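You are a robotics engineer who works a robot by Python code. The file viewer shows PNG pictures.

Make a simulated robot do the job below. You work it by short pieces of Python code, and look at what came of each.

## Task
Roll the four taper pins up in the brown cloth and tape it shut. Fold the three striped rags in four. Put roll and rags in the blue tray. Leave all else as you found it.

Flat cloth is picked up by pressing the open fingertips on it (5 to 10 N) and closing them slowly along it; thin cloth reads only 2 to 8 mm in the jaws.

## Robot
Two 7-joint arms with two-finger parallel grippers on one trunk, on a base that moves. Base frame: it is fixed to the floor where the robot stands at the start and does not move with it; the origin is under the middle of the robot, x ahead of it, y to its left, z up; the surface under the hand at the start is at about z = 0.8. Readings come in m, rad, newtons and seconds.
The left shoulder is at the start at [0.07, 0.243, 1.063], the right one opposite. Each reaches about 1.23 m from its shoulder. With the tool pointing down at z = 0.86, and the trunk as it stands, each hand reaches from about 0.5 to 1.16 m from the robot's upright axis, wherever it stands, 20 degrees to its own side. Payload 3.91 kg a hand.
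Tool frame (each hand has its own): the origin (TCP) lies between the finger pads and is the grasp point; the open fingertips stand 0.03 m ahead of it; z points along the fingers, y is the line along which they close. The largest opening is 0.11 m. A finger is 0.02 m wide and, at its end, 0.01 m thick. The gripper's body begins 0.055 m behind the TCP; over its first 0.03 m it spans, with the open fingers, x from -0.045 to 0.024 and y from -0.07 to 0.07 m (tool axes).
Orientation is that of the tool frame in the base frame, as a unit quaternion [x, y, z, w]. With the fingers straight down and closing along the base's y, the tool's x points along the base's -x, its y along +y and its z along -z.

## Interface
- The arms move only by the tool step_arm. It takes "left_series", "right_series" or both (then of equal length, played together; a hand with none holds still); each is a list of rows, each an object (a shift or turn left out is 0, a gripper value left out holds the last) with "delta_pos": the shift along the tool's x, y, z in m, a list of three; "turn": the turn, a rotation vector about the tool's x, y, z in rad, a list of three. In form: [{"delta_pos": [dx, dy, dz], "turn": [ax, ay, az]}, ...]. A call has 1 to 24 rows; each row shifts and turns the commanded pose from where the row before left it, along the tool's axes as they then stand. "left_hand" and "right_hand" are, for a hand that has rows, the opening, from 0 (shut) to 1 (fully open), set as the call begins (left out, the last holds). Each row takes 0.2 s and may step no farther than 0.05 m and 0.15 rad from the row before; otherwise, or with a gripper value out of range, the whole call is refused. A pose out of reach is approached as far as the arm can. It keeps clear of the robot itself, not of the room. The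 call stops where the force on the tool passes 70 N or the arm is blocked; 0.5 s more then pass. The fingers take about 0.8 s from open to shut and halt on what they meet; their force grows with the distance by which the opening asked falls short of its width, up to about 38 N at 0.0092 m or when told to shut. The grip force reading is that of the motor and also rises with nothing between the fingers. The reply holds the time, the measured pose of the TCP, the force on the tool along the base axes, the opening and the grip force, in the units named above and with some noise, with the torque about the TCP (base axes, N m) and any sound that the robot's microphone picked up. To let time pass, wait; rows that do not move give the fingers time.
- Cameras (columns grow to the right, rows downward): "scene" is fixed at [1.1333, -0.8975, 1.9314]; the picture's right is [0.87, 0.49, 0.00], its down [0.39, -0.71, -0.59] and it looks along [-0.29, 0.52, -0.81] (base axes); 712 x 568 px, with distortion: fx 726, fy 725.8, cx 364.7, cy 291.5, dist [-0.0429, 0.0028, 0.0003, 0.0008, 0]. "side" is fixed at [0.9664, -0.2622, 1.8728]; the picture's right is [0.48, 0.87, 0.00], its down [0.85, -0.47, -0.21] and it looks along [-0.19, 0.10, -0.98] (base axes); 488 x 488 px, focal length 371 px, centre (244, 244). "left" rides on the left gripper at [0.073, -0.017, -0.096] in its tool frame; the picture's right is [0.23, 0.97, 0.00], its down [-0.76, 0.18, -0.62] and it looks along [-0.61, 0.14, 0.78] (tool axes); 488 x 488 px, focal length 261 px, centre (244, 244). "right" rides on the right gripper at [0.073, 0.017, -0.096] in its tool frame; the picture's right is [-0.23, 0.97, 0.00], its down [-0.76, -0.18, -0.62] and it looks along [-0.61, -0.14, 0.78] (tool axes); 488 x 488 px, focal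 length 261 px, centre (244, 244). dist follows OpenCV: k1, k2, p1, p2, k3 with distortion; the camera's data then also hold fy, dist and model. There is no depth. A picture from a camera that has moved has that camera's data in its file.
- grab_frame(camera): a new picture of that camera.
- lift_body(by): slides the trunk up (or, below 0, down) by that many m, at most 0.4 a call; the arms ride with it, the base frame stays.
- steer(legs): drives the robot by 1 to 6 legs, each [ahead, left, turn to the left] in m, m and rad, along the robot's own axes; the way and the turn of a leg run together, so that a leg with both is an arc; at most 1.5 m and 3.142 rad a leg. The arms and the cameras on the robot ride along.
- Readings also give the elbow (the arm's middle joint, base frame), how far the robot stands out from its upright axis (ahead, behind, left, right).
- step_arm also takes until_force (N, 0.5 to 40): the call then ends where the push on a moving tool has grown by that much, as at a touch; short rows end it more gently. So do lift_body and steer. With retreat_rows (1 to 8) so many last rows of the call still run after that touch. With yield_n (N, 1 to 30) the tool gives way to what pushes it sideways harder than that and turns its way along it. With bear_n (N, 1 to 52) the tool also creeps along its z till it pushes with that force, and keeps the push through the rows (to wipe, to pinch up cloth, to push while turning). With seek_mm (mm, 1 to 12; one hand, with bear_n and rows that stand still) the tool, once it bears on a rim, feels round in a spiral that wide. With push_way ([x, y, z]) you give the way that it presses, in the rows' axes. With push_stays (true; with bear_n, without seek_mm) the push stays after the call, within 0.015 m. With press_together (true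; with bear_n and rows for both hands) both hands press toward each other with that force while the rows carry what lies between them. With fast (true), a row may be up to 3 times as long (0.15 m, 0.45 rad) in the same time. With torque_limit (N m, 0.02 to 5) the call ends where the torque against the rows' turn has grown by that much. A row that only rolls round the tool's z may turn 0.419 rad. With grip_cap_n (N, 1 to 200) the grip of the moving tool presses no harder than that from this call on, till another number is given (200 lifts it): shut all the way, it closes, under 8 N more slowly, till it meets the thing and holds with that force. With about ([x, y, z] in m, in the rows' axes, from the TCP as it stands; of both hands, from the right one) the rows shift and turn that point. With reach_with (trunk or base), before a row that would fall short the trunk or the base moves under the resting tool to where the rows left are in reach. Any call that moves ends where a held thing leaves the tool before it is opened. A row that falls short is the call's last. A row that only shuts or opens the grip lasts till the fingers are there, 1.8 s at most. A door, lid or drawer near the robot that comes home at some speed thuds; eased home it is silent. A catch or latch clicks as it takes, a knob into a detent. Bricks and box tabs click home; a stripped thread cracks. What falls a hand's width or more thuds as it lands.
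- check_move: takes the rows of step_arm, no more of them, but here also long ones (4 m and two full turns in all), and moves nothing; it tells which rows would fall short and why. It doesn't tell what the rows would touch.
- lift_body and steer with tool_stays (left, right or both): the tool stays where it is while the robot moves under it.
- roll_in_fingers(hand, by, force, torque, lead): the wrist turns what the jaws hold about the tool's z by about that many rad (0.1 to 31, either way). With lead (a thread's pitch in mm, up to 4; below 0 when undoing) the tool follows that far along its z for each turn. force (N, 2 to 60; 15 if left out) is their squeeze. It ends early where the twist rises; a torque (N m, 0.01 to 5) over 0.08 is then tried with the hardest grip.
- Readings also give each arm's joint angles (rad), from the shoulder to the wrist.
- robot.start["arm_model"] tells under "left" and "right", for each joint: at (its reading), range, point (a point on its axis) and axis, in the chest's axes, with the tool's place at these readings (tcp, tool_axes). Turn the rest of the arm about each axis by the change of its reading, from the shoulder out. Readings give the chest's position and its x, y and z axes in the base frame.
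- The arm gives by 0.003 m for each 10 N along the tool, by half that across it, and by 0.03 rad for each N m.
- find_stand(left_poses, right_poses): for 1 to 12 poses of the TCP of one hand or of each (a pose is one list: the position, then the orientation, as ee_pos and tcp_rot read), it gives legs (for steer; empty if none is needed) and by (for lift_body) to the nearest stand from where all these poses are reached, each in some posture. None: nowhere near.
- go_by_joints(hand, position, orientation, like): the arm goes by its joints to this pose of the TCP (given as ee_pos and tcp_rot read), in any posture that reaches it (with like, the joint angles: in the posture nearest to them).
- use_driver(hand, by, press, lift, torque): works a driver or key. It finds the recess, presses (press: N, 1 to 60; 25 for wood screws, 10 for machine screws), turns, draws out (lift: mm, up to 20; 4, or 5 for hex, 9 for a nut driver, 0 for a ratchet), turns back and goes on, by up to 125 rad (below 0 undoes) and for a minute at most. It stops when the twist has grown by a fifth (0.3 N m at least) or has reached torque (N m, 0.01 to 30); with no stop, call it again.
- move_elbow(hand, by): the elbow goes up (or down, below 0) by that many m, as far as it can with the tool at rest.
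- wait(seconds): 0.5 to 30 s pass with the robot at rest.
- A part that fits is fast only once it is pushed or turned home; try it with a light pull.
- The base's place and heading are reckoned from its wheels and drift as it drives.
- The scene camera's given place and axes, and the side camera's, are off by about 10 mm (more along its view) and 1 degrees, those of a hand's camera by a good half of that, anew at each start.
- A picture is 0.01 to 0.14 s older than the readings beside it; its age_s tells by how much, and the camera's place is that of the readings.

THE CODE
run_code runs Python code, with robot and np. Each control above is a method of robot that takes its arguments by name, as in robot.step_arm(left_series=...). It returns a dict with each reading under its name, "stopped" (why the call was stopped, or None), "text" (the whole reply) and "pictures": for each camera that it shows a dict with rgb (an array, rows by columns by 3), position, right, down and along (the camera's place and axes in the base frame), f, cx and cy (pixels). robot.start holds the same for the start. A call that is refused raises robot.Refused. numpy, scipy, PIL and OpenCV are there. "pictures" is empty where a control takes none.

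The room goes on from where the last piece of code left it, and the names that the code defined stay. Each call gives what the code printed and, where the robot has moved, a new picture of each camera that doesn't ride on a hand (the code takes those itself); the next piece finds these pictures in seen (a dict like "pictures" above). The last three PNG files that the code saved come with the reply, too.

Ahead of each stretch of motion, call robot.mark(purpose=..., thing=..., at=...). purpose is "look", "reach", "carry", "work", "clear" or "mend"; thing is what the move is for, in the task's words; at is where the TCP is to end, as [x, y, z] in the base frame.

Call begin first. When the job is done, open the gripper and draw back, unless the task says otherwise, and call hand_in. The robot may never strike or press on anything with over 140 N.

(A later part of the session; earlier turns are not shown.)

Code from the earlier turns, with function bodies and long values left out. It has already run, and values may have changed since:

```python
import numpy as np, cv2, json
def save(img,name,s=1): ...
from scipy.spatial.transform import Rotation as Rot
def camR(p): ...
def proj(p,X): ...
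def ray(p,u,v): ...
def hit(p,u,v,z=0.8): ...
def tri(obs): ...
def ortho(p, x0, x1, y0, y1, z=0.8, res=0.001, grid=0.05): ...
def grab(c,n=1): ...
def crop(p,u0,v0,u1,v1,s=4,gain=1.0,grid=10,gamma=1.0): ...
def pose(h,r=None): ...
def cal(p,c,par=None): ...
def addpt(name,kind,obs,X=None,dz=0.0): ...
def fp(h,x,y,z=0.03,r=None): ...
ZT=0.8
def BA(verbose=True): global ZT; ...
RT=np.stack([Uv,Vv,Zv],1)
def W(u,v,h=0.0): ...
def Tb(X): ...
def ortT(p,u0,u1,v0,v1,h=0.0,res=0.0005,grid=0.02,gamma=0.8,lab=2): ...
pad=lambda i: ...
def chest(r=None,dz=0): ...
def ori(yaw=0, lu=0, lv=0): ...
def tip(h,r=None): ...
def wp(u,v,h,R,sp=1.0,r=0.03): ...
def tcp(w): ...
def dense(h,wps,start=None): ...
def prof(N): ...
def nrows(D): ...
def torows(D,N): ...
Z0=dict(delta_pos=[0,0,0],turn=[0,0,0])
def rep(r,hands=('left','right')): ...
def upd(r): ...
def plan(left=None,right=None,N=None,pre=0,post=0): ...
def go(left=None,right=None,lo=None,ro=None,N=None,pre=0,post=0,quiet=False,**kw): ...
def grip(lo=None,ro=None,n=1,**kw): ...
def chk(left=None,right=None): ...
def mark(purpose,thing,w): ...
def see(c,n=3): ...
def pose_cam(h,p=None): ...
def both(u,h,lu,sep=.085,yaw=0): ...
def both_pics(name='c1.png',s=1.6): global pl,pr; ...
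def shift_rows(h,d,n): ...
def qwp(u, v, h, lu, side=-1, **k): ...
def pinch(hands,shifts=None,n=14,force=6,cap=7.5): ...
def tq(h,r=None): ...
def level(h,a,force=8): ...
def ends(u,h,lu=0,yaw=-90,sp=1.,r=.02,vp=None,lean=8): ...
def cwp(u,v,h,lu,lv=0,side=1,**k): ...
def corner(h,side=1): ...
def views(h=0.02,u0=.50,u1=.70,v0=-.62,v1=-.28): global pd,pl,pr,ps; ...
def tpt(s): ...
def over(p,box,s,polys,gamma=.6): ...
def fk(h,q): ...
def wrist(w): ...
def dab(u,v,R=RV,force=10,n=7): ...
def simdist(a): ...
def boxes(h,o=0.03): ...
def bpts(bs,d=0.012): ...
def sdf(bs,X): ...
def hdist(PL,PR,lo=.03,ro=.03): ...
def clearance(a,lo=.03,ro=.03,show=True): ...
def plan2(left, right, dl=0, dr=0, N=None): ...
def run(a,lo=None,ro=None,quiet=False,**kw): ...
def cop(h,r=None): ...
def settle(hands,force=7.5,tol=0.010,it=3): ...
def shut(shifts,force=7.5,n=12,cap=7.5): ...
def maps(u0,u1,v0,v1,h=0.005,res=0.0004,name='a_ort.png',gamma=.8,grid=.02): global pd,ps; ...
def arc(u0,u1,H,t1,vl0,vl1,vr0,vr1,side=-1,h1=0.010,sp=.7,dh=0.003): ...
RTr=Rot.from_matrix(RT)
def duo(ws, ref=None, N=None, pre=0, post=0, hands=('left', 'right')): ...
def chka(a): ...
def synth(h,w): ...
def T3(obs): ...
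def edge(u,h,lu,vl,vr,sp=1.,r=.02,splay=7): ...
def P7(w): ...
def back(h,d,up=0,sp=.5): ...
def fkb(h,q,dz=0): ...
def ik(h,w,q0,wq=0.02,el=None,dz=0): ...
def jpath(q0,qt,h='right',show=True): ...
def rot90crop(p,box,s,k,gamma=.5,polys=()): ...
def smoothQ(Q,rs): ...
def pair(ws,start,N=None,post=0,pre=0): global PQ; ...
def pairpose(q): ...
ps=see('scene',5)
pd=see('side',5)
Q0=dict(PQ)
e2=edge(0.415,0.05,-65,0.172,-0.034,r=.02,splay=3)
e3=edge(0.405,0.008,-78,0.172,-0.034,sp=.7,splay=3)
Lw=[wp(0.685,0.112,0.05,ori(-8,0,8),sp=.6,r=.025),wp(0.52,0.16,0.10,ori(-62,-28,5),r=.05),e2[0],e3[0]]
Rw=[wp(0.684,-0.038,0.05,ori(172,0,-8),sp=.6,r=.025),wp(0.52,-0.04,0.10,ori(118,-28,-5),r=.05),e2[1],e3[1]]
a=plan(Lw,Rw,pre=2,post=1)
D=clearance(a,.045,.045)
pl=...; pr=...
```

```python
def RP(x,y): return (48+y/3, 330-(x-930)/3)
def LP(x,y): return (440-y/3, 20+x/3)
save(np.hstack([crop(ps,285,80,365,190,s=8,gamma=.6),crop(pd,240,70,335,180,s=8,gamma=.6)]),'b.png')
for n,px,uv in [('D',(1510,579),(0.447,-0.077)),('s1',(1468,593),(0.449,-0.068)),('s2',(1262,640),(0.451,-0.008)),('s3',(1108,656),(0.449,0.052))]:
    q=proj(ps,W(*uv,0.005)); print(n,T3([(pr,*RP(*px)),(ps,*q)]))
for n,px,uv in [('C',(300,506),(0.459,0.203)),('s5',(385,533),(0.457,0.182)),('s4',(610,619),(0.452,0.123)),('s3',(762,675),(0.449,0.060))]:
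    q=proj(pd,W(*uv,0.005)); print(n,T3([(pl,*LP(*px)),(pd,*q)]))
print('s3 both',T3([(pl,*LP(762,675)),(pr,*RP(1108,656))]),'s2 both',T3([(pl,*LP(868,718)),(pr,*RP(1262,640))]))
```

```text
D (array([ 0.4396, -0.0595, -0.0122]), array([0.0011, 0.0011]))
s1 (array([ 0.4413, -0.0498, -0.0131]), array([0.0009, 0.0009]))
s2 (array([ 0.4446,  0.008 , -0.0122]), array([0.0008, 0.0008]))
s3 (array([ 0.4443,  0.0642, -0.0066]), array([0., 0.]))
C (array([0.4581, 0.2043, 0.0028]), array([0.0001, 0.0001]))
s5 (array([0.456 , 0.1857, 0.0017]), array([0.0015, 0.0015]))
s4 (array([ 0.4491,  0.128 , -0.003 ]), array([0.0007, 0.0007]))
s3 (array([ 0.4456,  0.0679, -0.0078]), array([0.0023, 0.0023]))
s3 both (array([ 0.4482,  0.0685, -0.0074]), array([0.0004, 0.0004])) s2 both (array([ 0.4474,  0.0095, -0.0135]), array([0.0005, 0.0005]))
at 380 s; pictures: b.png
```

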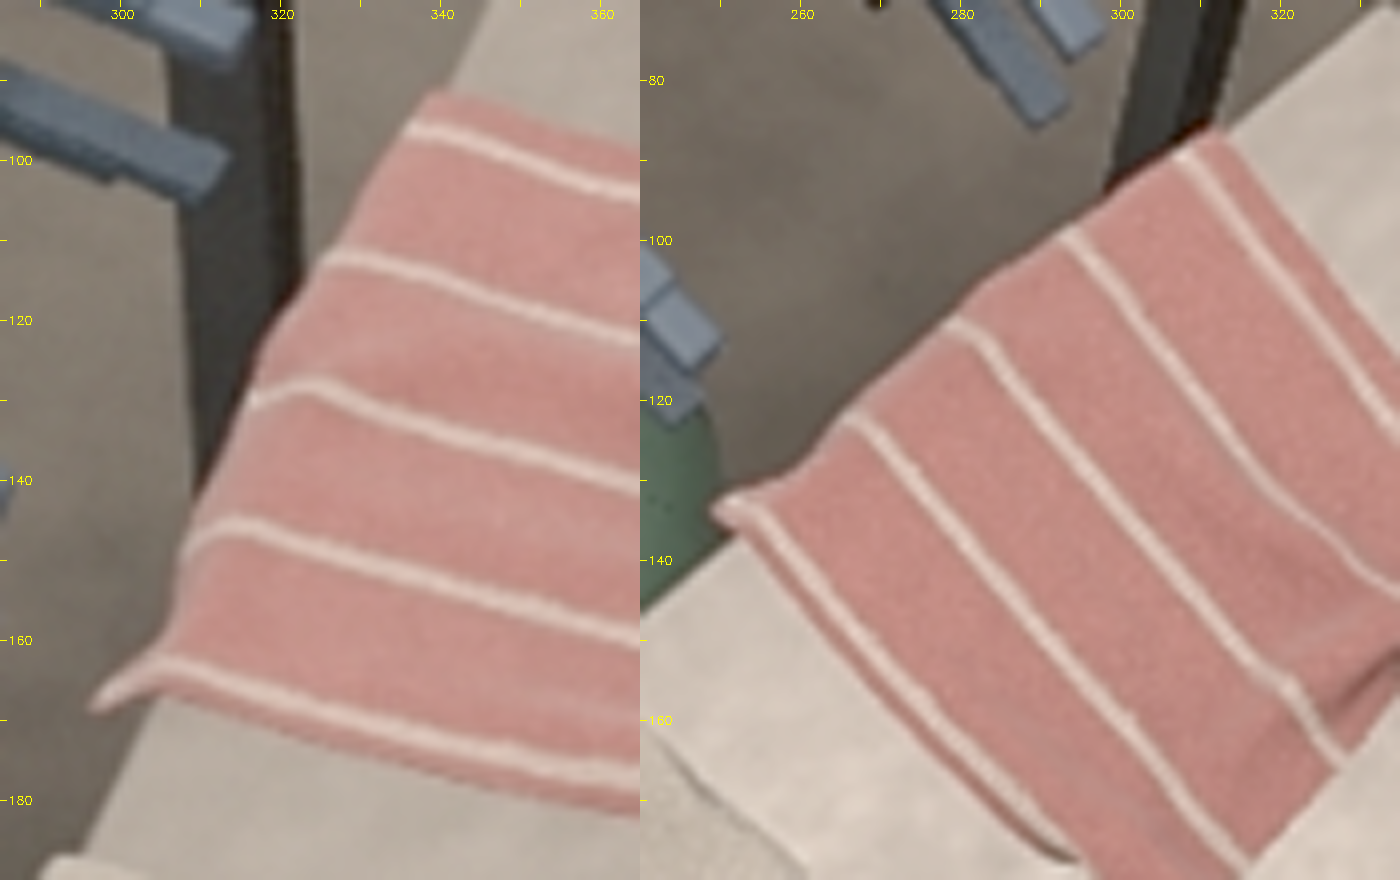

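```python
e1=edge(0.428,-0.001,-78,0.168,-0.038,sp=.5,splay=3); e2=edge(0.4585,-0.001,-78,0.167,-0.038,sp=.35,splay=3)
e2[0]['p']=W(0.4595,0.167,0.002)
go(left=[e1[0],e2[0]],right=[e1[1],e2[1]])
e3=edge(0.4585,0.006,-78,0.167,-0.038,sp=.2,splay=3)
r=go(right=[e3[1]],ro=0,N=2,post=2,grip_cap_n=25)
if r['right_opening']>0.0008:
    mark('work','red striped rag',edge(0.442,0.007,-78,0.167,-0.053,splay=3)[1])
    go(right=[edge(0.442,0.007,-78,0.167,-0.053,sp=.3,splay=3)[1]],post=1)
pr=see('right'); pl=see('left')
save(np.hstack([rot90crop(pl,(60,20,440,330),3,1),rot90crop(pr,(48,20,428,330),3,-1)]),'c1.png')
maps(0.40,0.76,-0.14,0.22,res=0.0005)
```

```text
t=381.2 stop=None
  left tip=[0.4597 0.1666 0.0019] open=0.0448 grip=0.1 F=[-0.6  0.9 -0.5]
  right tip=[ 0.4583 -0.0379 -0.001 ] open=0.0448 grip=0.1 F=[-1.8 -0.6 -0.2]
  left joints allow a turn about the tool's z of: [3.665, -2.618] | right joints allow a turn about the tool's z of: [3.491, -3.665]
t=382.6 stop=None
  right tip=[ 0.4586 -0.0379  0.0054] open=0.0089 grip=0.0 F=[-1.1 -0.9  0. ]
  right joints allow a turn about the tool's z of: [3.491, -3.665]
t=383.7 stop=None
  right tip=[ 0.4421 -0.0529  0.0069] open=0.0019 grip=22.4 F=[-1.3 -0.2  0. ]
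  right joints allow a turn about the tool's z of: [3.491, -3.665]
at 384 s; pictures: scene, side, c1.png, a_ort.png
```

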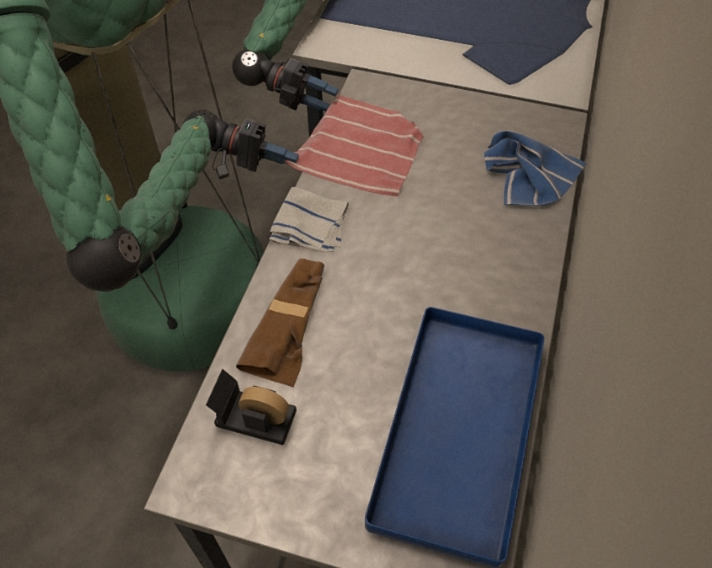

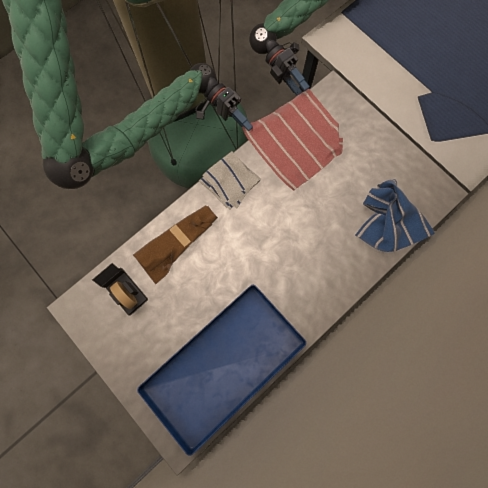

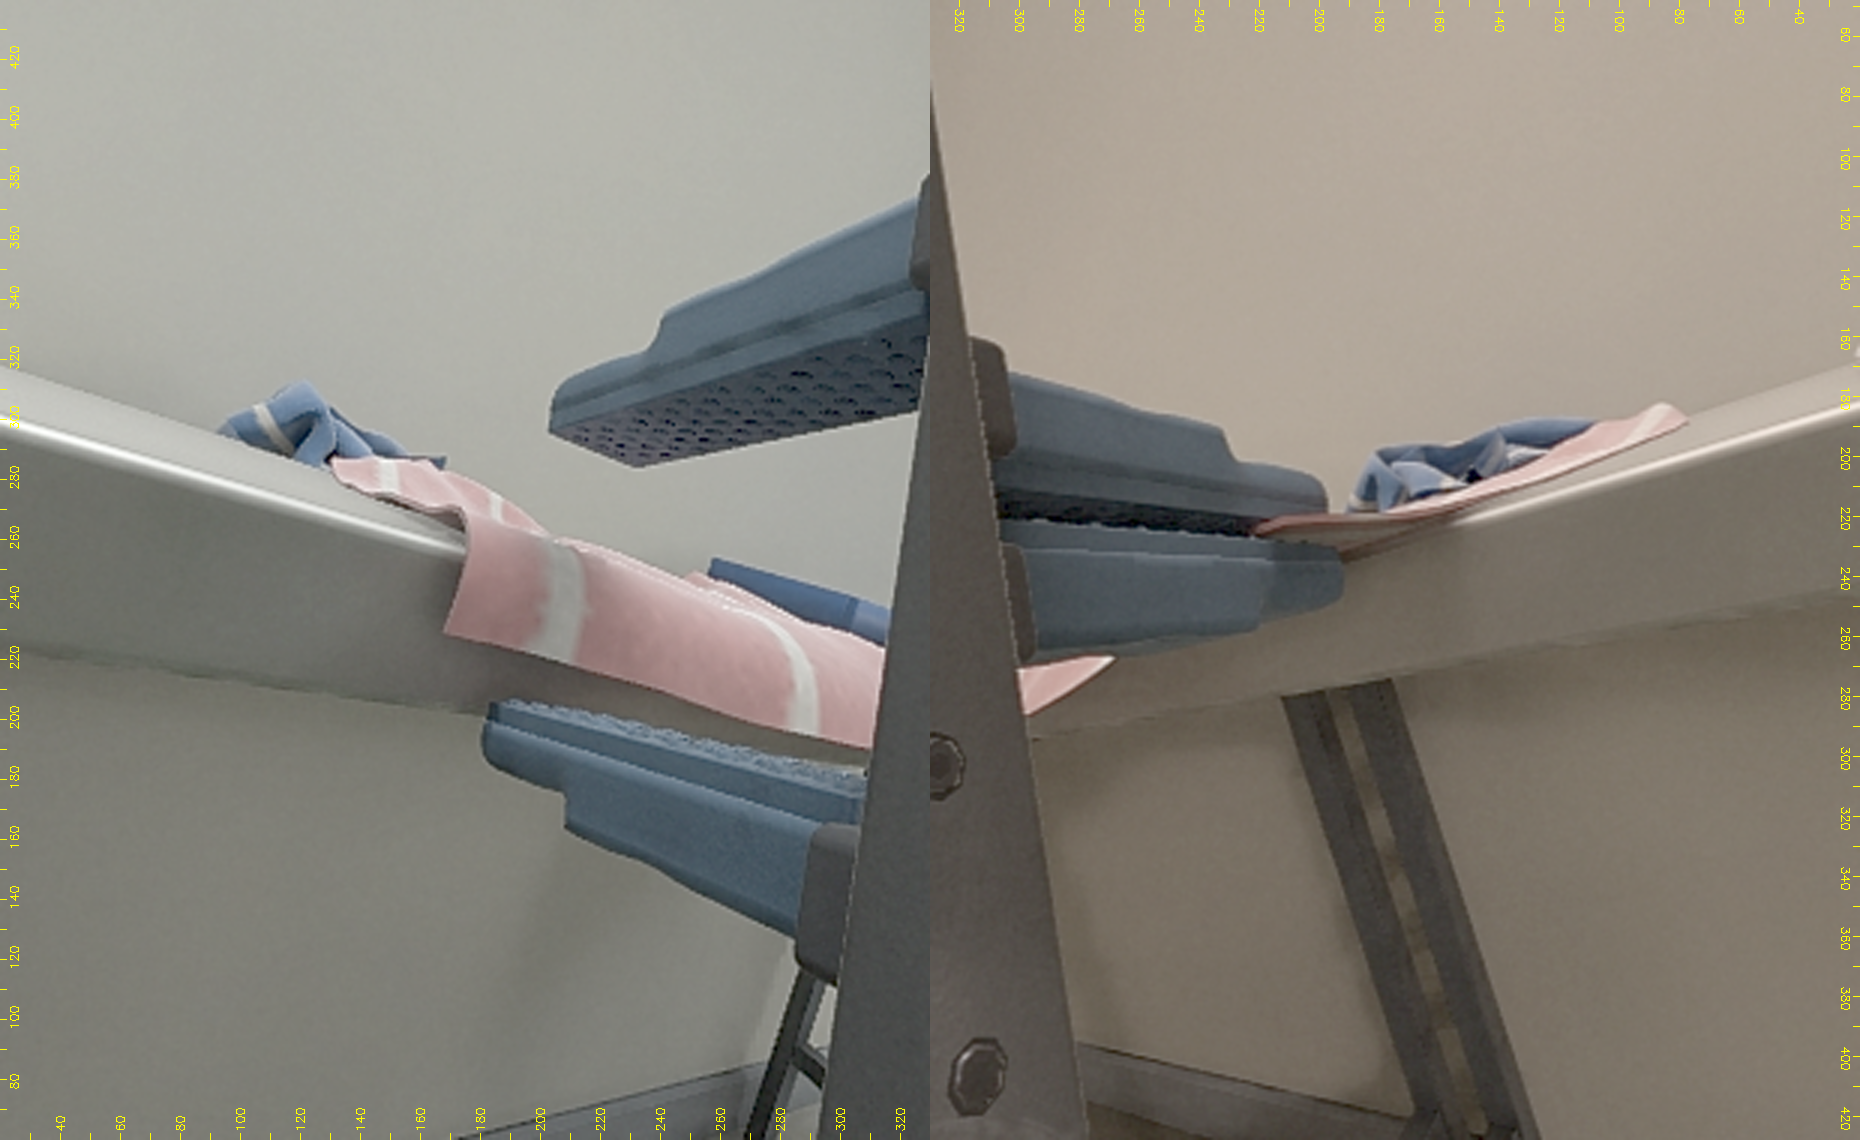

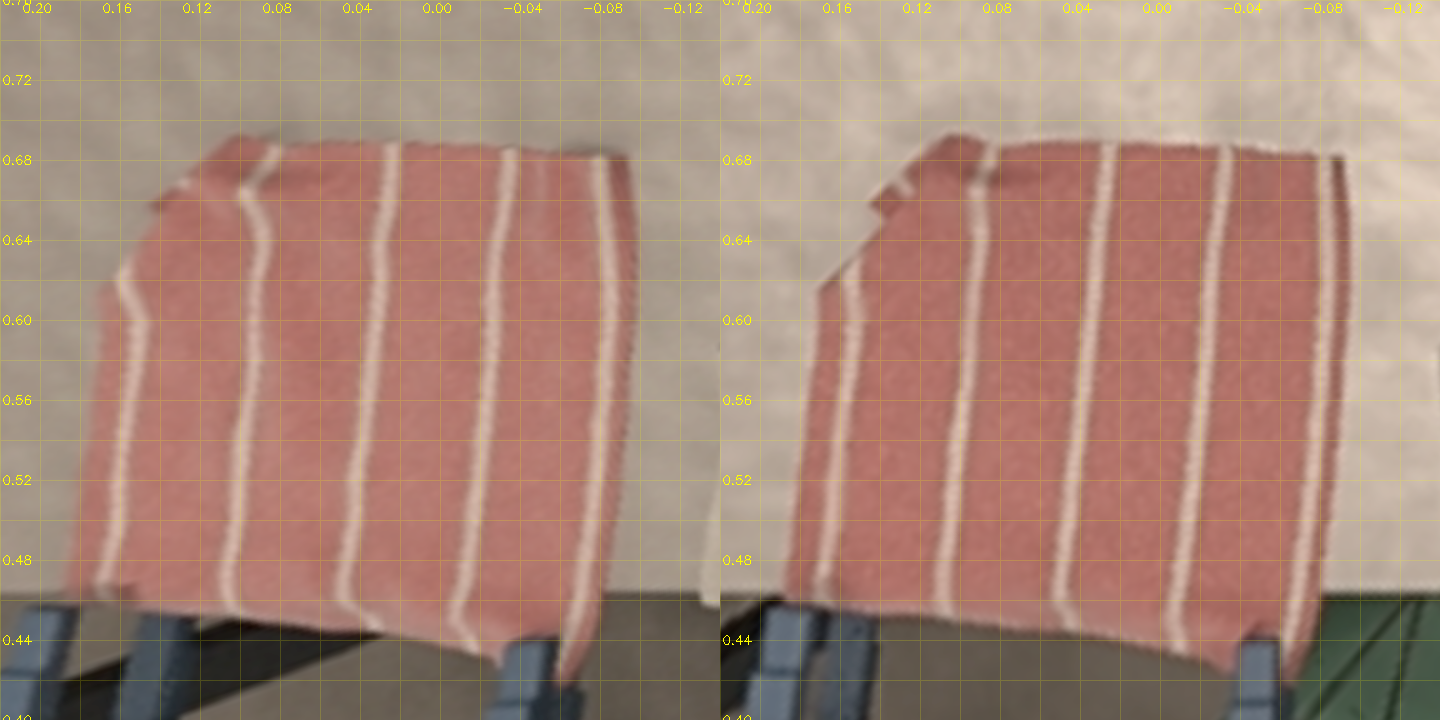

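```python
def onv(p,px,v):
    d=RT.T@ray(p,*px); o=Tb(p['position']); return (o+d*(v-o[1])/d[1]).round(4)
print(onv(pl,LP(445,632),0.190),onv(pl,LP(550,660),0.171),onv(pl,LP(803,733),0.112))
c=onv(pl,LP(550,660),0.171)
if c[0]<0.455:
    e3=edge(0.461,0.006,-78,0.167,-0.038,sp=.2,splay=3)
    r=go(left=[e3[0]],lo=0,N=2,post=4,grip_cap_n=25)
    pr=see('right'); pl=see('left')
    save(np.hstack([rot90crop(pl,(60,20,440,330),3,1),rot90crop(pr,(48,20,428,330),3,-1)]),'c1.png')
```

```text
[ 0.4549  0.19   -0.0105] [ 0.4542  0.171  -0.0114] [ 0.4459  0.112  -0.0145]
t=385.8 stop=None
  left tip=[0.4606 0.1672 0.0055] open=0.0108 grip=19.6 F=[-0.7  1.   0.1]
  left joints allow a turn about the tool's z of: [3.665, -2.618]
at 386 s; pictures: scene, side, c1.png
```

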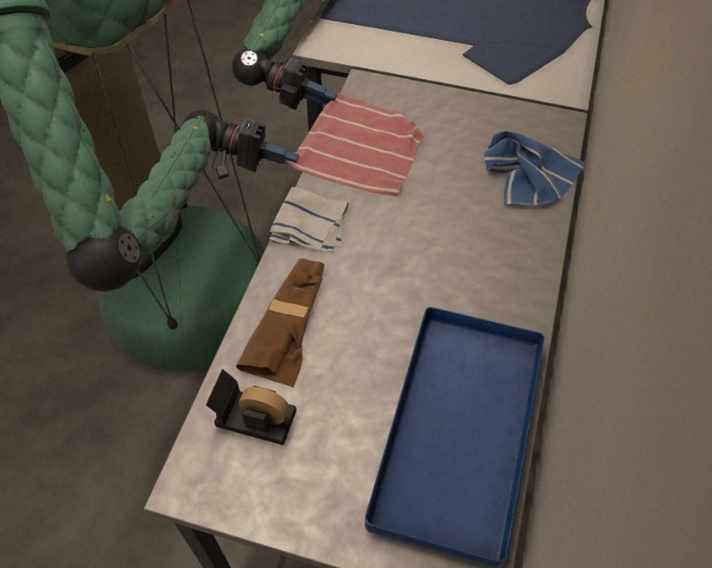

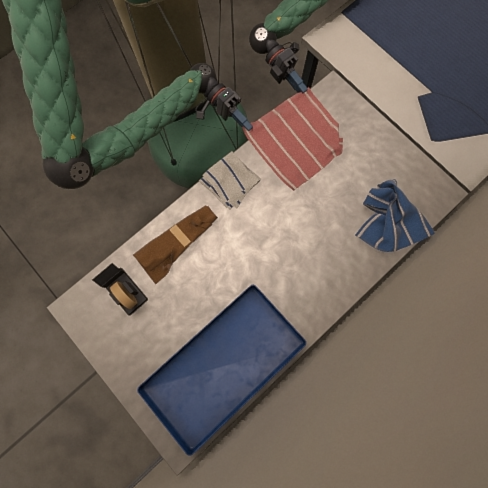

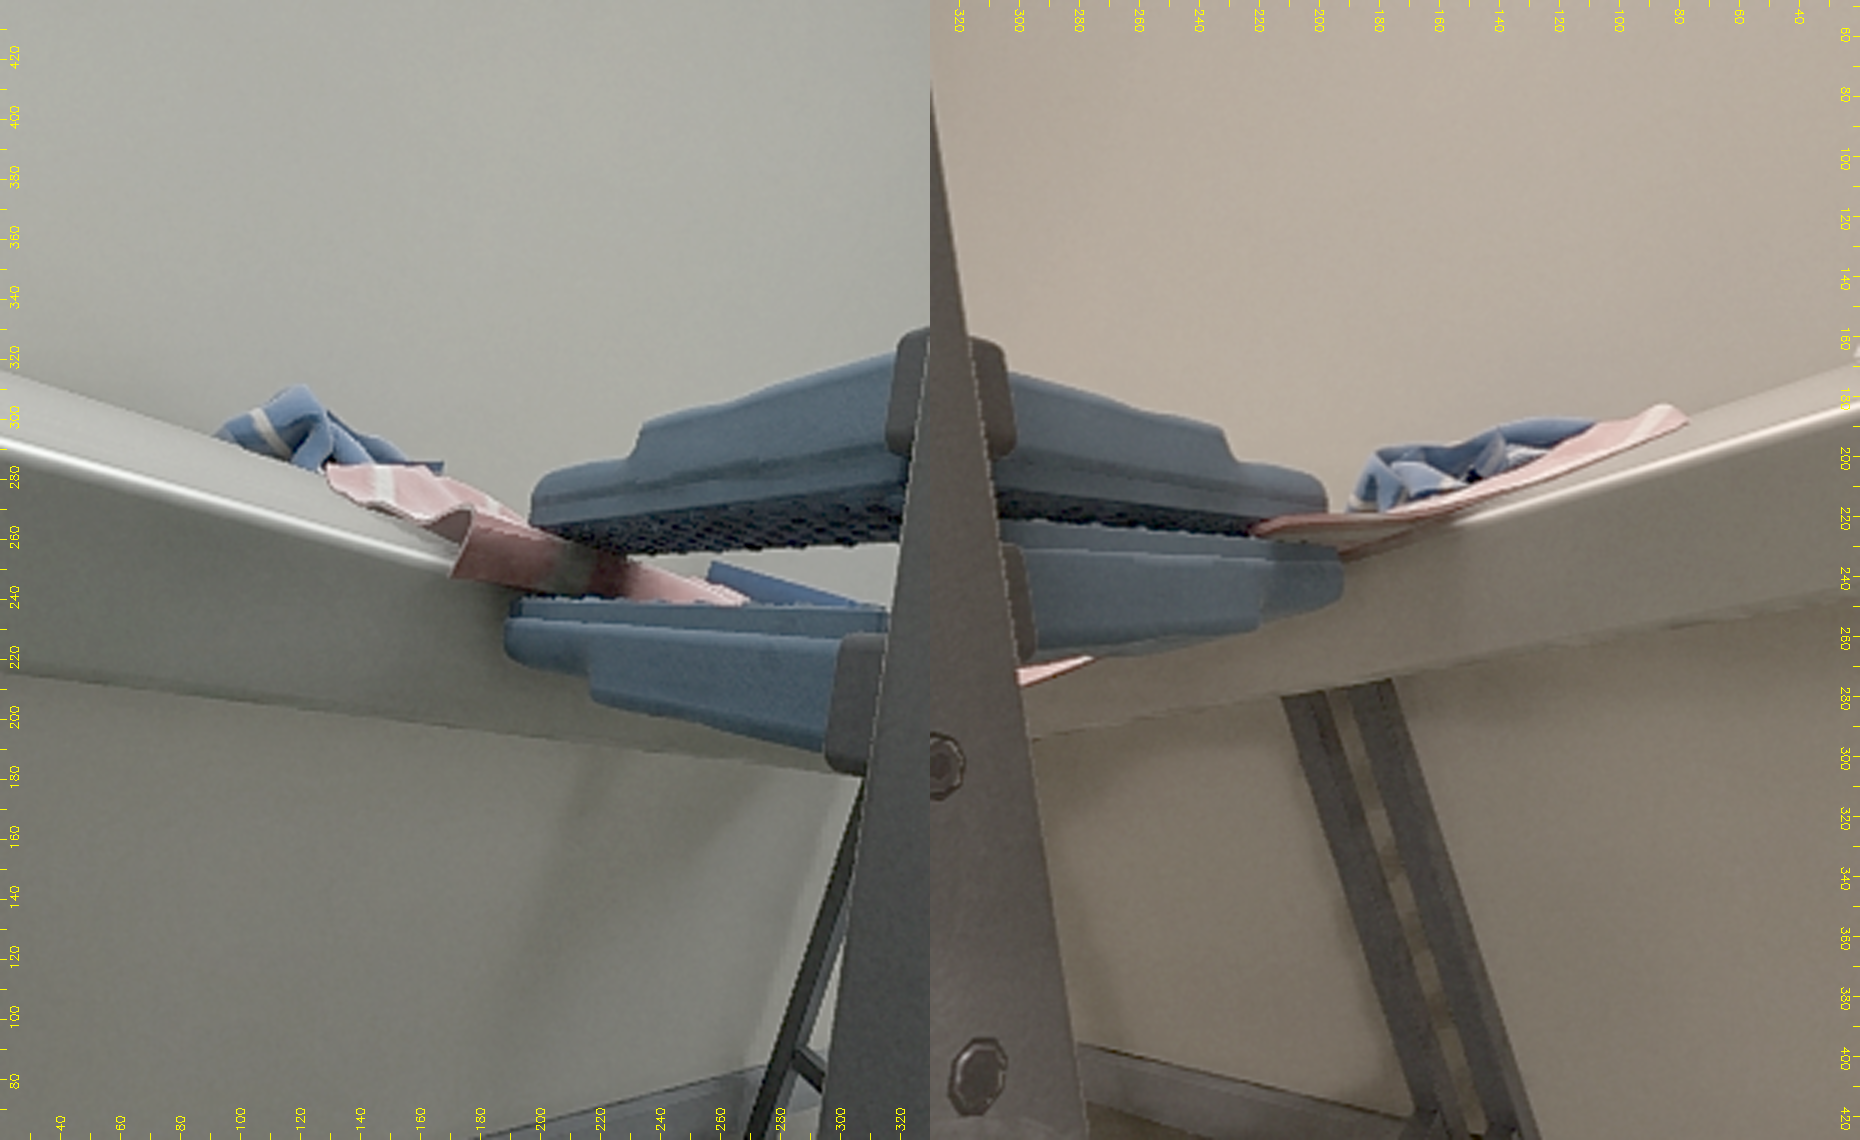

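```python
mark('mend','red striped rag',edge(0.462,0.017,-78,0.167,0,splay=3)[0])
go(left=[edge(0.4515,0.014,-78,0.167,0,sp=.2,splay=3,r=.002)[0],edge(0.4615,0.017,-78,0.167,0,sp=.2,splay=3)[0]],lo=.024,pre=1,N=4)
pl=see('left')
save(rot90crop(pl,(160,100,340,300),5,1),'c1.png')
```

```text
t=387.3 stop=None
  left tip=[0.4615 0.1665 0.0172] open=0.0238 grip=0.1 F=[-1.1  0.7 -0.5]
  left joints allow a turn about the tool's z of: [3.665, -2.618]
at 387 s; pictures: scene, side, c1.png
```

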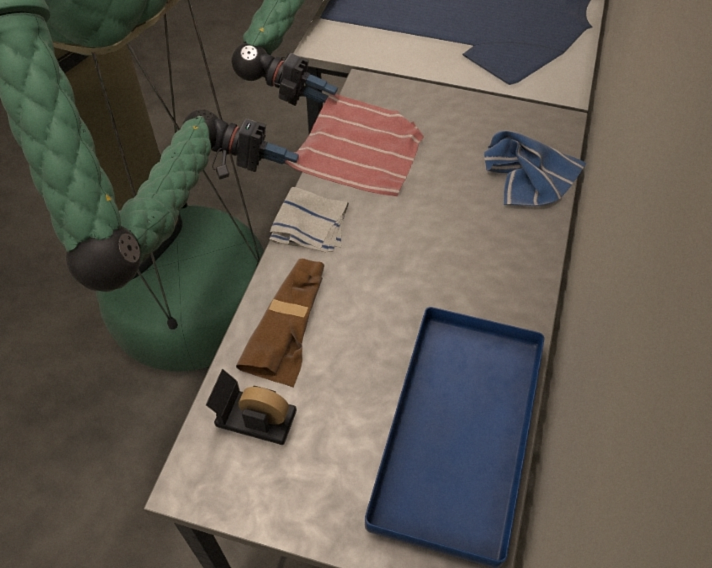

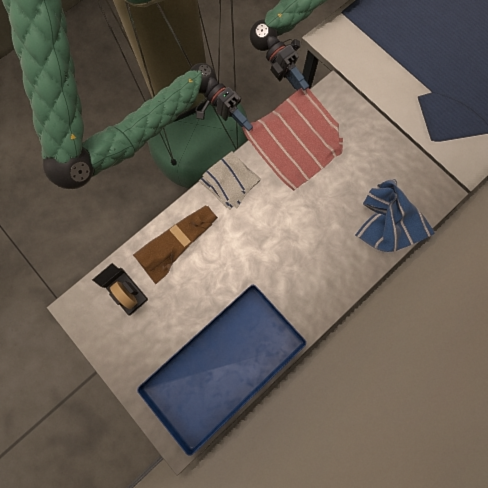

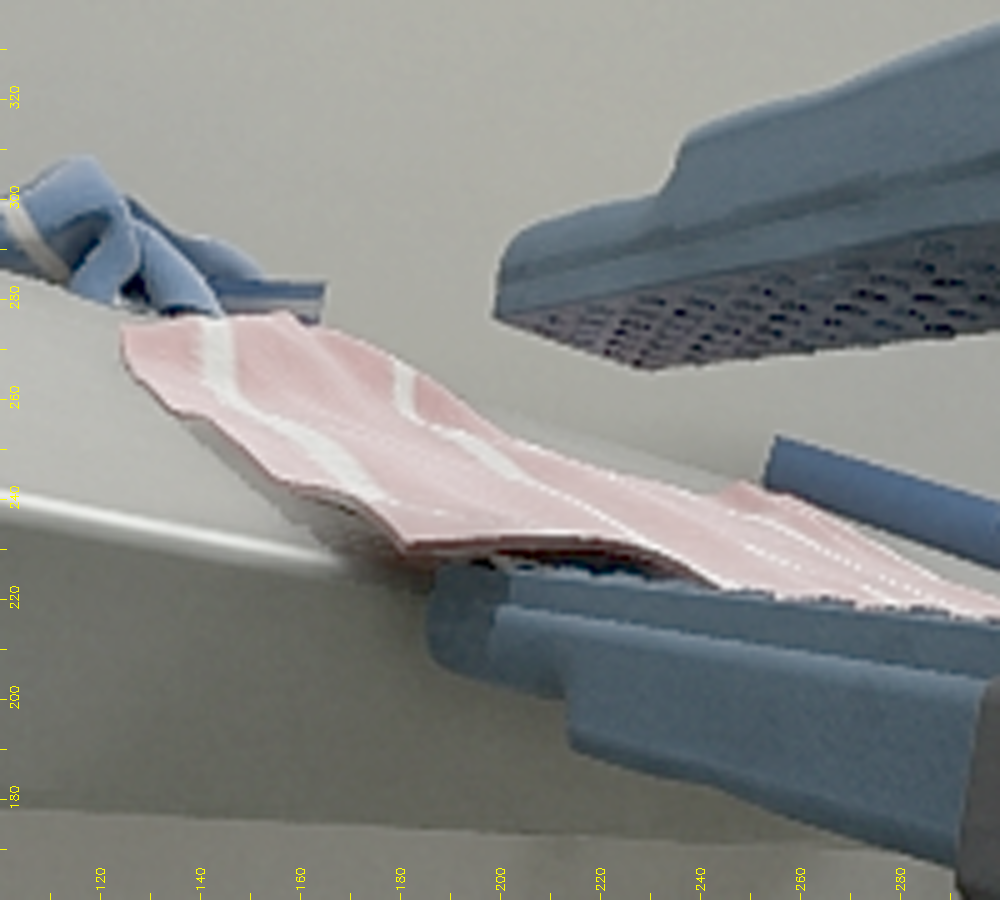

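```python
r=grip(lo=0,grip_cap_n=25)
SK=['u','v','h','psi','f','ro','ds']
def sframe(psi,f,ro=0):
    # columns: e1 along the held edge (right to left hand), e2 into the cloth, e3
    B=Rot.from_matrix(np.array([[1,0,0],[0,0,1],[0,-1,0]],float))
    return RTr*Rot.from_euler('z',psi,degrees=True)*Rot.from_euler('y',-ro,degrees=True)*Rot.from_euler('x',-f,degrees=True)*B
def sheet_set(dl,dr):
    global HREL
    E={};Z={}
    for h,d in(('left',dl),('right',dr)):
        P,R=pose(h); Z[h]=R.apply([0,0,1]); E[h]=P+Z[h]*(0.03-d)
    O=(E['left']+E['right'])/2; e1=E['left']-E['right']; e1/=np.linalg.norm(e1); e2=Z['left']+Z['right']; e2-=e1*(e2@e1); e2/=np.linalg.norm(e2)
    F=Rot.from_matrix(np.stack([e1,e2,np.cross(e1,e2)],1))
    HREL={h:(F.inv().apply(pose(h)[0]-O),F.inv()*pose(h)[1]) for h in E}
def sheet_now(psi0=90):
    Fs=[pose(h)[1]*HREL[h][1].inv() for h in HREL]; F=Rot.concatenate(Fs).mean()
    O=np.mean([pose(h)[0]-F.apply(HREL[h][0]) for h in HREL],0)
    e1=RT.T@F.apply([1,0,0]); psi=np.degrees(np.arctan2(e1[1],e1[0])); psi+=360*round((psi0-psi)/360); ro=np.degrees(np.arcsin(e1[2]))
    e2=sframe(psi,0,ro).inv().apply(F.apply([0,1,0])); f=np.degrees(np.arctan2(-e2[2],e2[1]))
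    b=Tb(O); return dict(u=b[0],v=b[1],h=b[2],psi=psi,f=f,ro=ro,ds=0)
def sheet(ws,psi0=90,N=None,pre=0,post=0):
    cur=sheet_now(psi0); Q=[[cur[k] for k in SK]]; sps=[1]; rs=[0]
    for w in ws:
        cur={**cur,**{k:w[k] for k in SK if k in w}}; Q.append([cur[k] for k in SK]); sps.append(w.get('sp',1)); rs.append(w.get('r',.03))
    ss,out=smoothQ(Q,rs); n=len(Q); F=Rot.concatenate([sframe(*q[3:6]) for q in out]); O=np.array([W(*q[:3]) for q in out])
    sp=np.array([sps[min(int(s)+1,n-1)] for s in ss[:-1]]); D={}; cs=[]
    for h,sg in(('left',1),('right',-1)):
        P0,R0_=pose(h); pr_=F[0].inv().apply(P0-O[0]); Rr=F[0].inv()*R0_
        T=O+F.apply(pr_[None]+out[:,6:7]*np.array([[sg/2,0,0]])); Rs=F*Rr; D[h]=(T,Rs)
        cs.append(np.maximum(np.linalg.norm(np.diff(T,axis=0),axis=1)/(0.046*sp),(Rs[:-1].inv()*Rs[1:]).magnitude()/0.142))
    c=np.r_[0,np.cumsum(np.max(cs,0)+1e-7)]; N=max(N or 0,max(2,int(np.ceil(c[-1]+1))))
    return {h+'_series':[Z0]*pre+torows((*D[h],c),N)+[Z0]*post for h in D}
sheet_set(0.013,0.021); print(sheet_now(), sframe(90,78).apply([0,1,0])@RT)
a=sheet([dict(u=0.47,v=0.055,h=0.07,f=40,psi=86,ro=0,ds=-0.002,sp=.7),dict(u=0.515,v=0.05,h=0.15,f=0,psi=92,sp=.8),dict(u=0.56,v=0.05,h=0.255,psi=130,f=0,sp=.8,r=.04),dict(u=0.5725,v=0.075,h=0.285,psi=180,sp=.8)],post=2)
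clearance(a,.003,.003); chka(a)
```

```text
t=389.5 stop=None
  left tip=[0.4615 0.1656 0.0165] open=0.0019 grip=22.6 F=[-0.5  1.  -0.1]
  left joints allow a turn about the tool's z of: [3.665, -2.618]
{'u': np.float64(0.4353071597167207), 'v': np.float64(0.05617579206432985), 'h': np.float64(0.015253716974730103), 'psi': np.float64(82.9880427741241), 'f': np.float64(77.64731915717601), 'ro': np.float64(2.064462606036011), 'ds': 0} [ 9.78147601e-01 -3.56674358e-16 -2.07911691e-01]
hand gap mm [138 138 138 137 137 137 137 137 137 137 137 137 137 137 137 137 137 137
 137 137 137 137 137 137] | body low [0.152 0.15 ] max u [0.584 0.811]
24 rows: left hand would fall short: row 16, 17, 18, 20 (row 16: joint 4 at its end (1 is at the shoulder); short by 0.004 m and 0.035 rad; the last pose is in reach with the trunk moved by 0.05 m; with reach_with the robot looks for a place from which the rows are in reach)
at 390 s; pictures: scene, side
```

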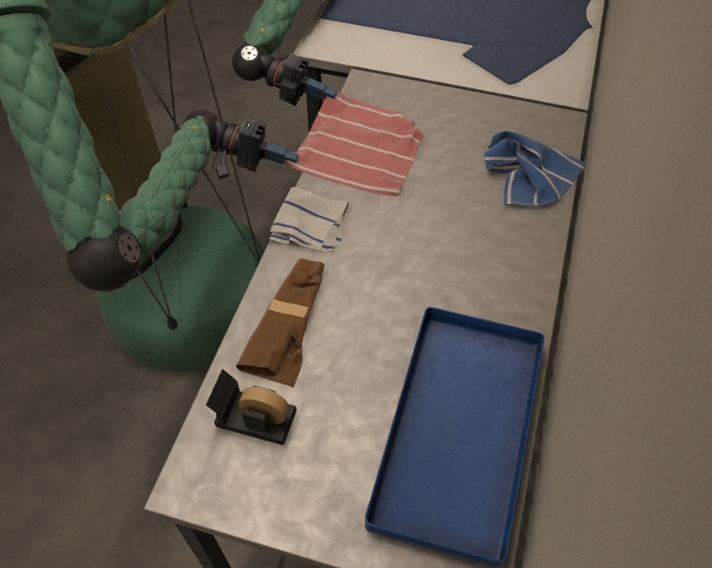

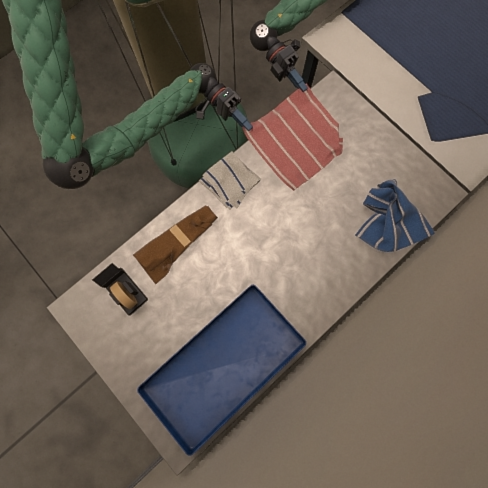

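```python
a=sheet([dict(u=0.475,v=0.055,h=0.07,f=40,psi=80,ro=0,ds=-0.002,sp=.7),dict(u=0.525,v=0.055,h=0.16,f=0,psi=66,sp=.8),dict(u=0.56,v=0.06,h=0.26,psi=32,f=0,sp=.8,r=.04),dict(u=0.5725,v=0.075,h=0.288,psi=0,sp=.7)],post=3)
D=clearance(a,.003,.003)
if D.min()>0.008 and chka(a):
    mark('work','red striped rag',W(0.68,0.075,0.305))
    run(a)
    ps=see('scene'); pd=see('side'); both_pics()
    save(np.hstack([crop(ps,260,0,460,200,s=4,gamma=.6),crop(pd,220,20,380,180,s=5,gamma=.6)]),'b.png')
```

```text
hand gap mm [138 138 138 137 137 137 137 137 137 137 137 137 137 137 137 137 137 137
 137 137 137 137] | body low [0.132 0.16 ] max u [0.782 0.552]
22 rows: every row is in reach
t=394.2 stop=None
  left tip=[0.6832 0.0754 0.2753] open=0.0019 grip=23.1 F=[ 0.1  0.7 -0.8]
  right tip=[0.4638 0.0767 0.2668] open=0.0019 grip=23.5 F=[-0.9 -0.6  0.2]
  left joints allow a turn about the tool's z of: [1.222, -4.712] | right joints allow a turn about the tool's z of: [1.396, -4.887]
at 395 s; pictures: scene, side, c1.png, b.png
```

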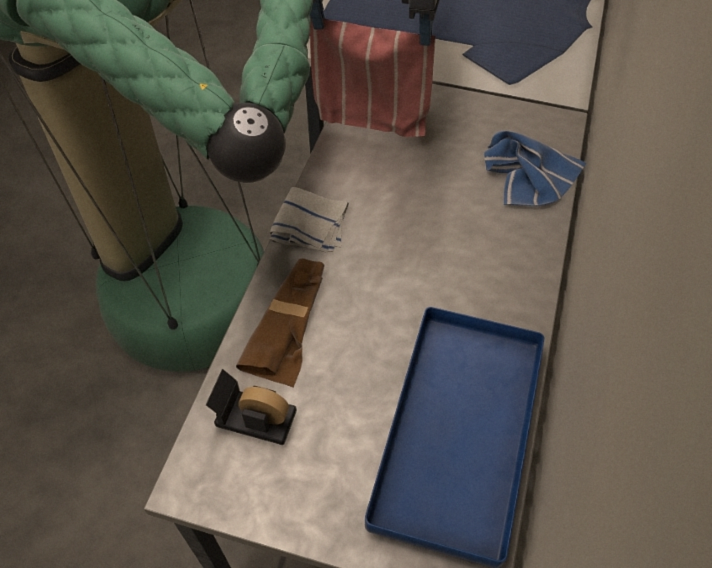

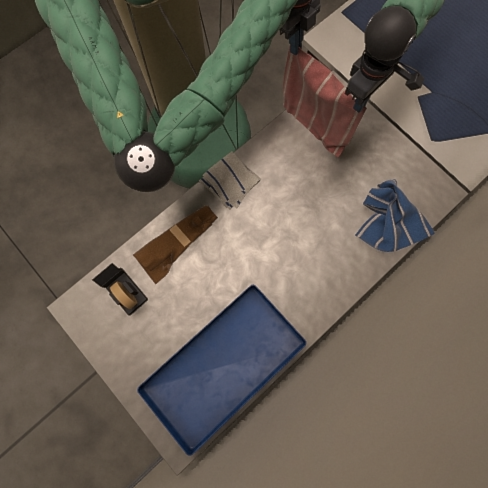

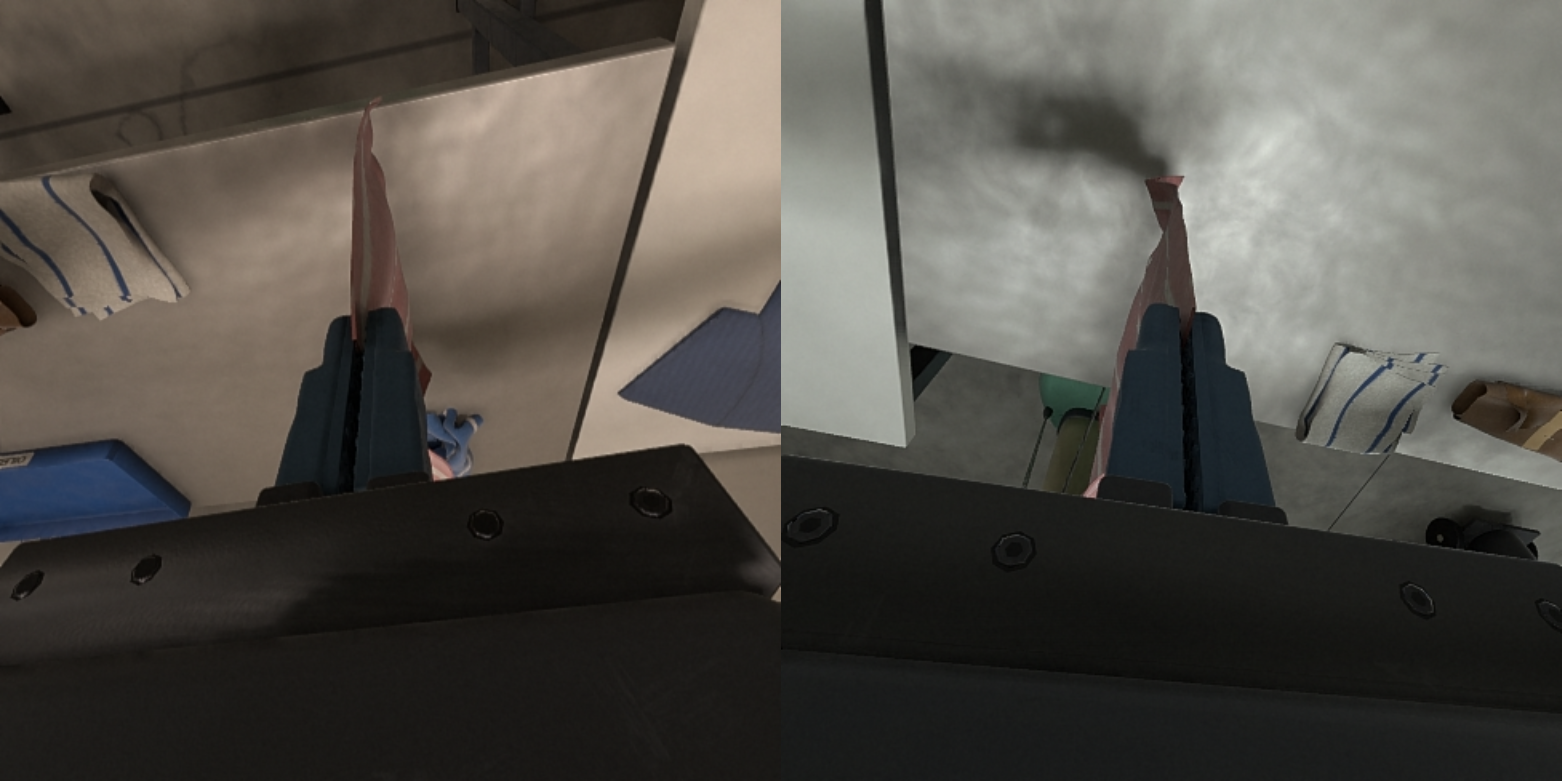

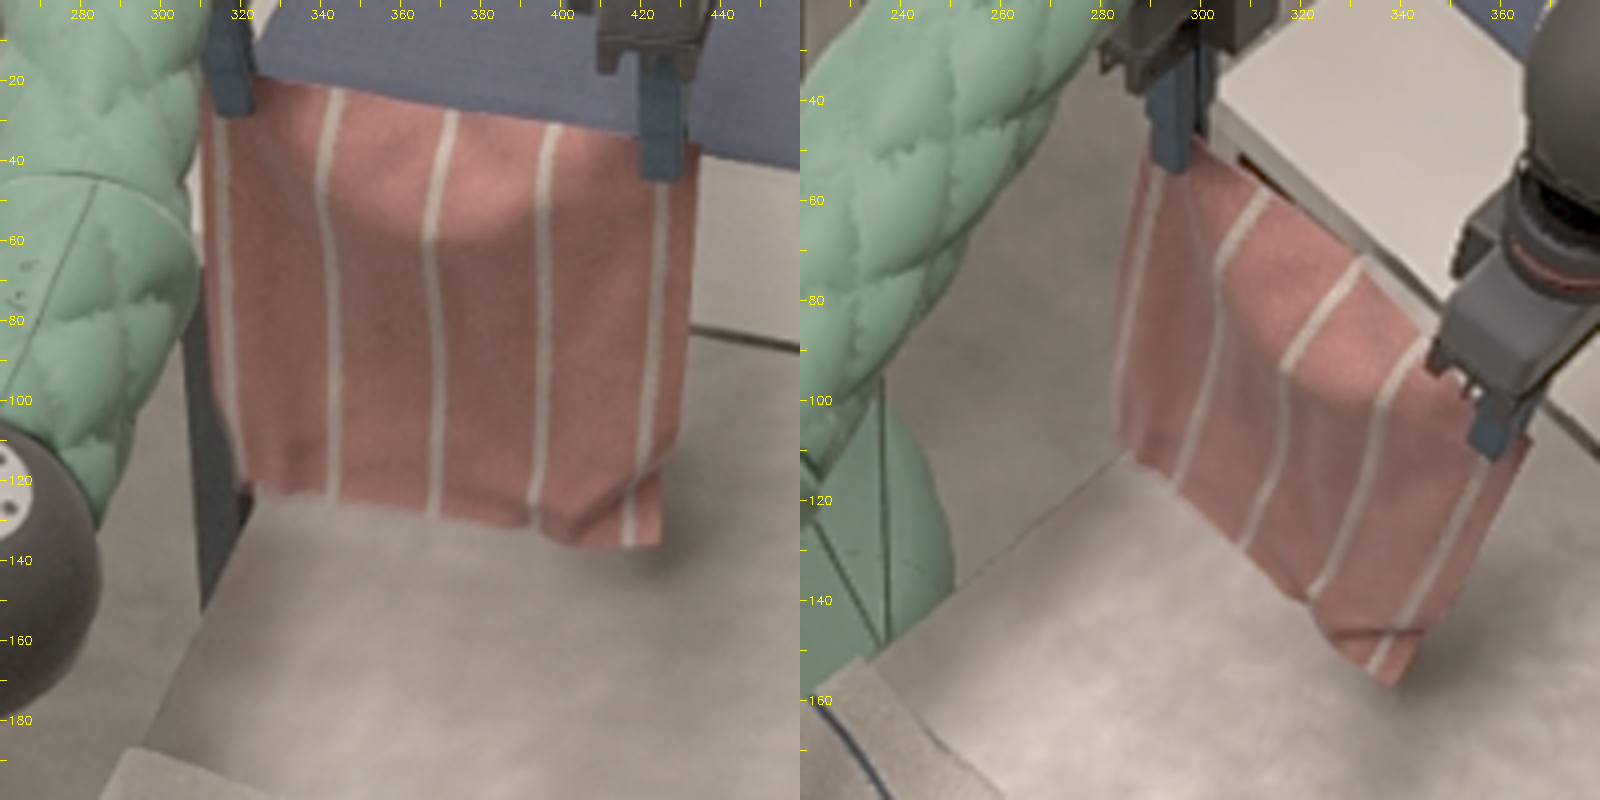

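```python
for n,a_,b_ in [('B',(425,135.5),(338,157)),('s5',(417,136),(334,154.5)),('kink',(402,134),(327,148)),('s4',(393.5,132),(322,139.5)),('s3',(368,129),(308,129.5)),('s2',(343,126),(294.5,118)),('A',(320,122),(286.5,112)),('top s3',(373,28),(332.5,71)),('C',(435,36),(366,108))]:
    print(n,T3([(ps,*a_),(pd,*b_)]))
print(sheet_now(0))
```

```text
B (array([0.6999, 0.0705, 0.0388]), array([0.0006, 0.0006]))
s5 (array([0.6834, 0.0708, 0.0321]), array([0.0008, 0.0008]))
kink (array([0.6505, 0.0732, 0.0266]), array([0.0028, 0.0028]))
s4 (array([0.6225, 0.087 , 0.0157]), array([0.0024, 0.0024]))
s3 (array([0.5669, 0.0778, 0.0174]), array([0.0003, 0.0003]))
s2 (array([0.5078, 0.0763, 0.0127]), array([0.0002, 0.0002]))
A (array([0.4623, 0.0759, 0.0079]), array([0.0103, 0.0103]))
top s3 (array([0.5651, 0.1097, 0.2606]), array([0.0011, 0.0011]))
C (array([0.6999, 0.0771, 0.2901]), array([0.0005, 0.0005]))
{'u': np.float64(0.571377027716256), 'v': np.float64(0.07608850269020659), 'h': np.float64(0.2878925423454305), 'psi': np.float64(0.0830249533361949), 'f': np.float64(0.192300021110895), 'ro': np.float64(0.1612611012452469), 'ds': 0}
at 395 s; pictures: none, as the robot has not moved
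```

```python
a=sheet([dict(v=0.03,h=0.268,f=-8,ds=0.003,psi=0,ro=0,u=0.571,sp=.5,r=.03),dict(v=-0.035,h=0.215,f=-18,sp=.55,r=.04),dict(v=-0.092,h=0.158,f=-15,sp=.5)],0,post=1)
D=clearance(a,.003,.003)
if D.min()>0.008 and chka(a):
    mark('work','red striped rag',W(0.68,-0.096,0.175))
    run(a)
    both_pics()
    maps(0.40,0.76,-0.16,0.16,res=0.0005)
```

```text
hand gap mm [139 140 141 141 141 141 141 141 141 141 141 141] | body low [0.206 0.204] max u [0.783 0.498]
12 rows: every row is in reach
t=398.6 stop=None
  left tip=[ 0.6834 -0.0885  0.1459] open=0.0019 grip=23.2 F=[0.  0.1 0.1]
  right tip=[ 0.463  -0.0854  0.1376] open=0.0019 grip=22.9 F=[-0.8 -0.5  0. ]
  left joints allow a turn about the tool's z of: [1.396, -4.712] | right joints allow a turn about the tool's z of: [2.443, -5.236]
at 399 s; pictures: scene, side, c1.png, a_ort.png
```

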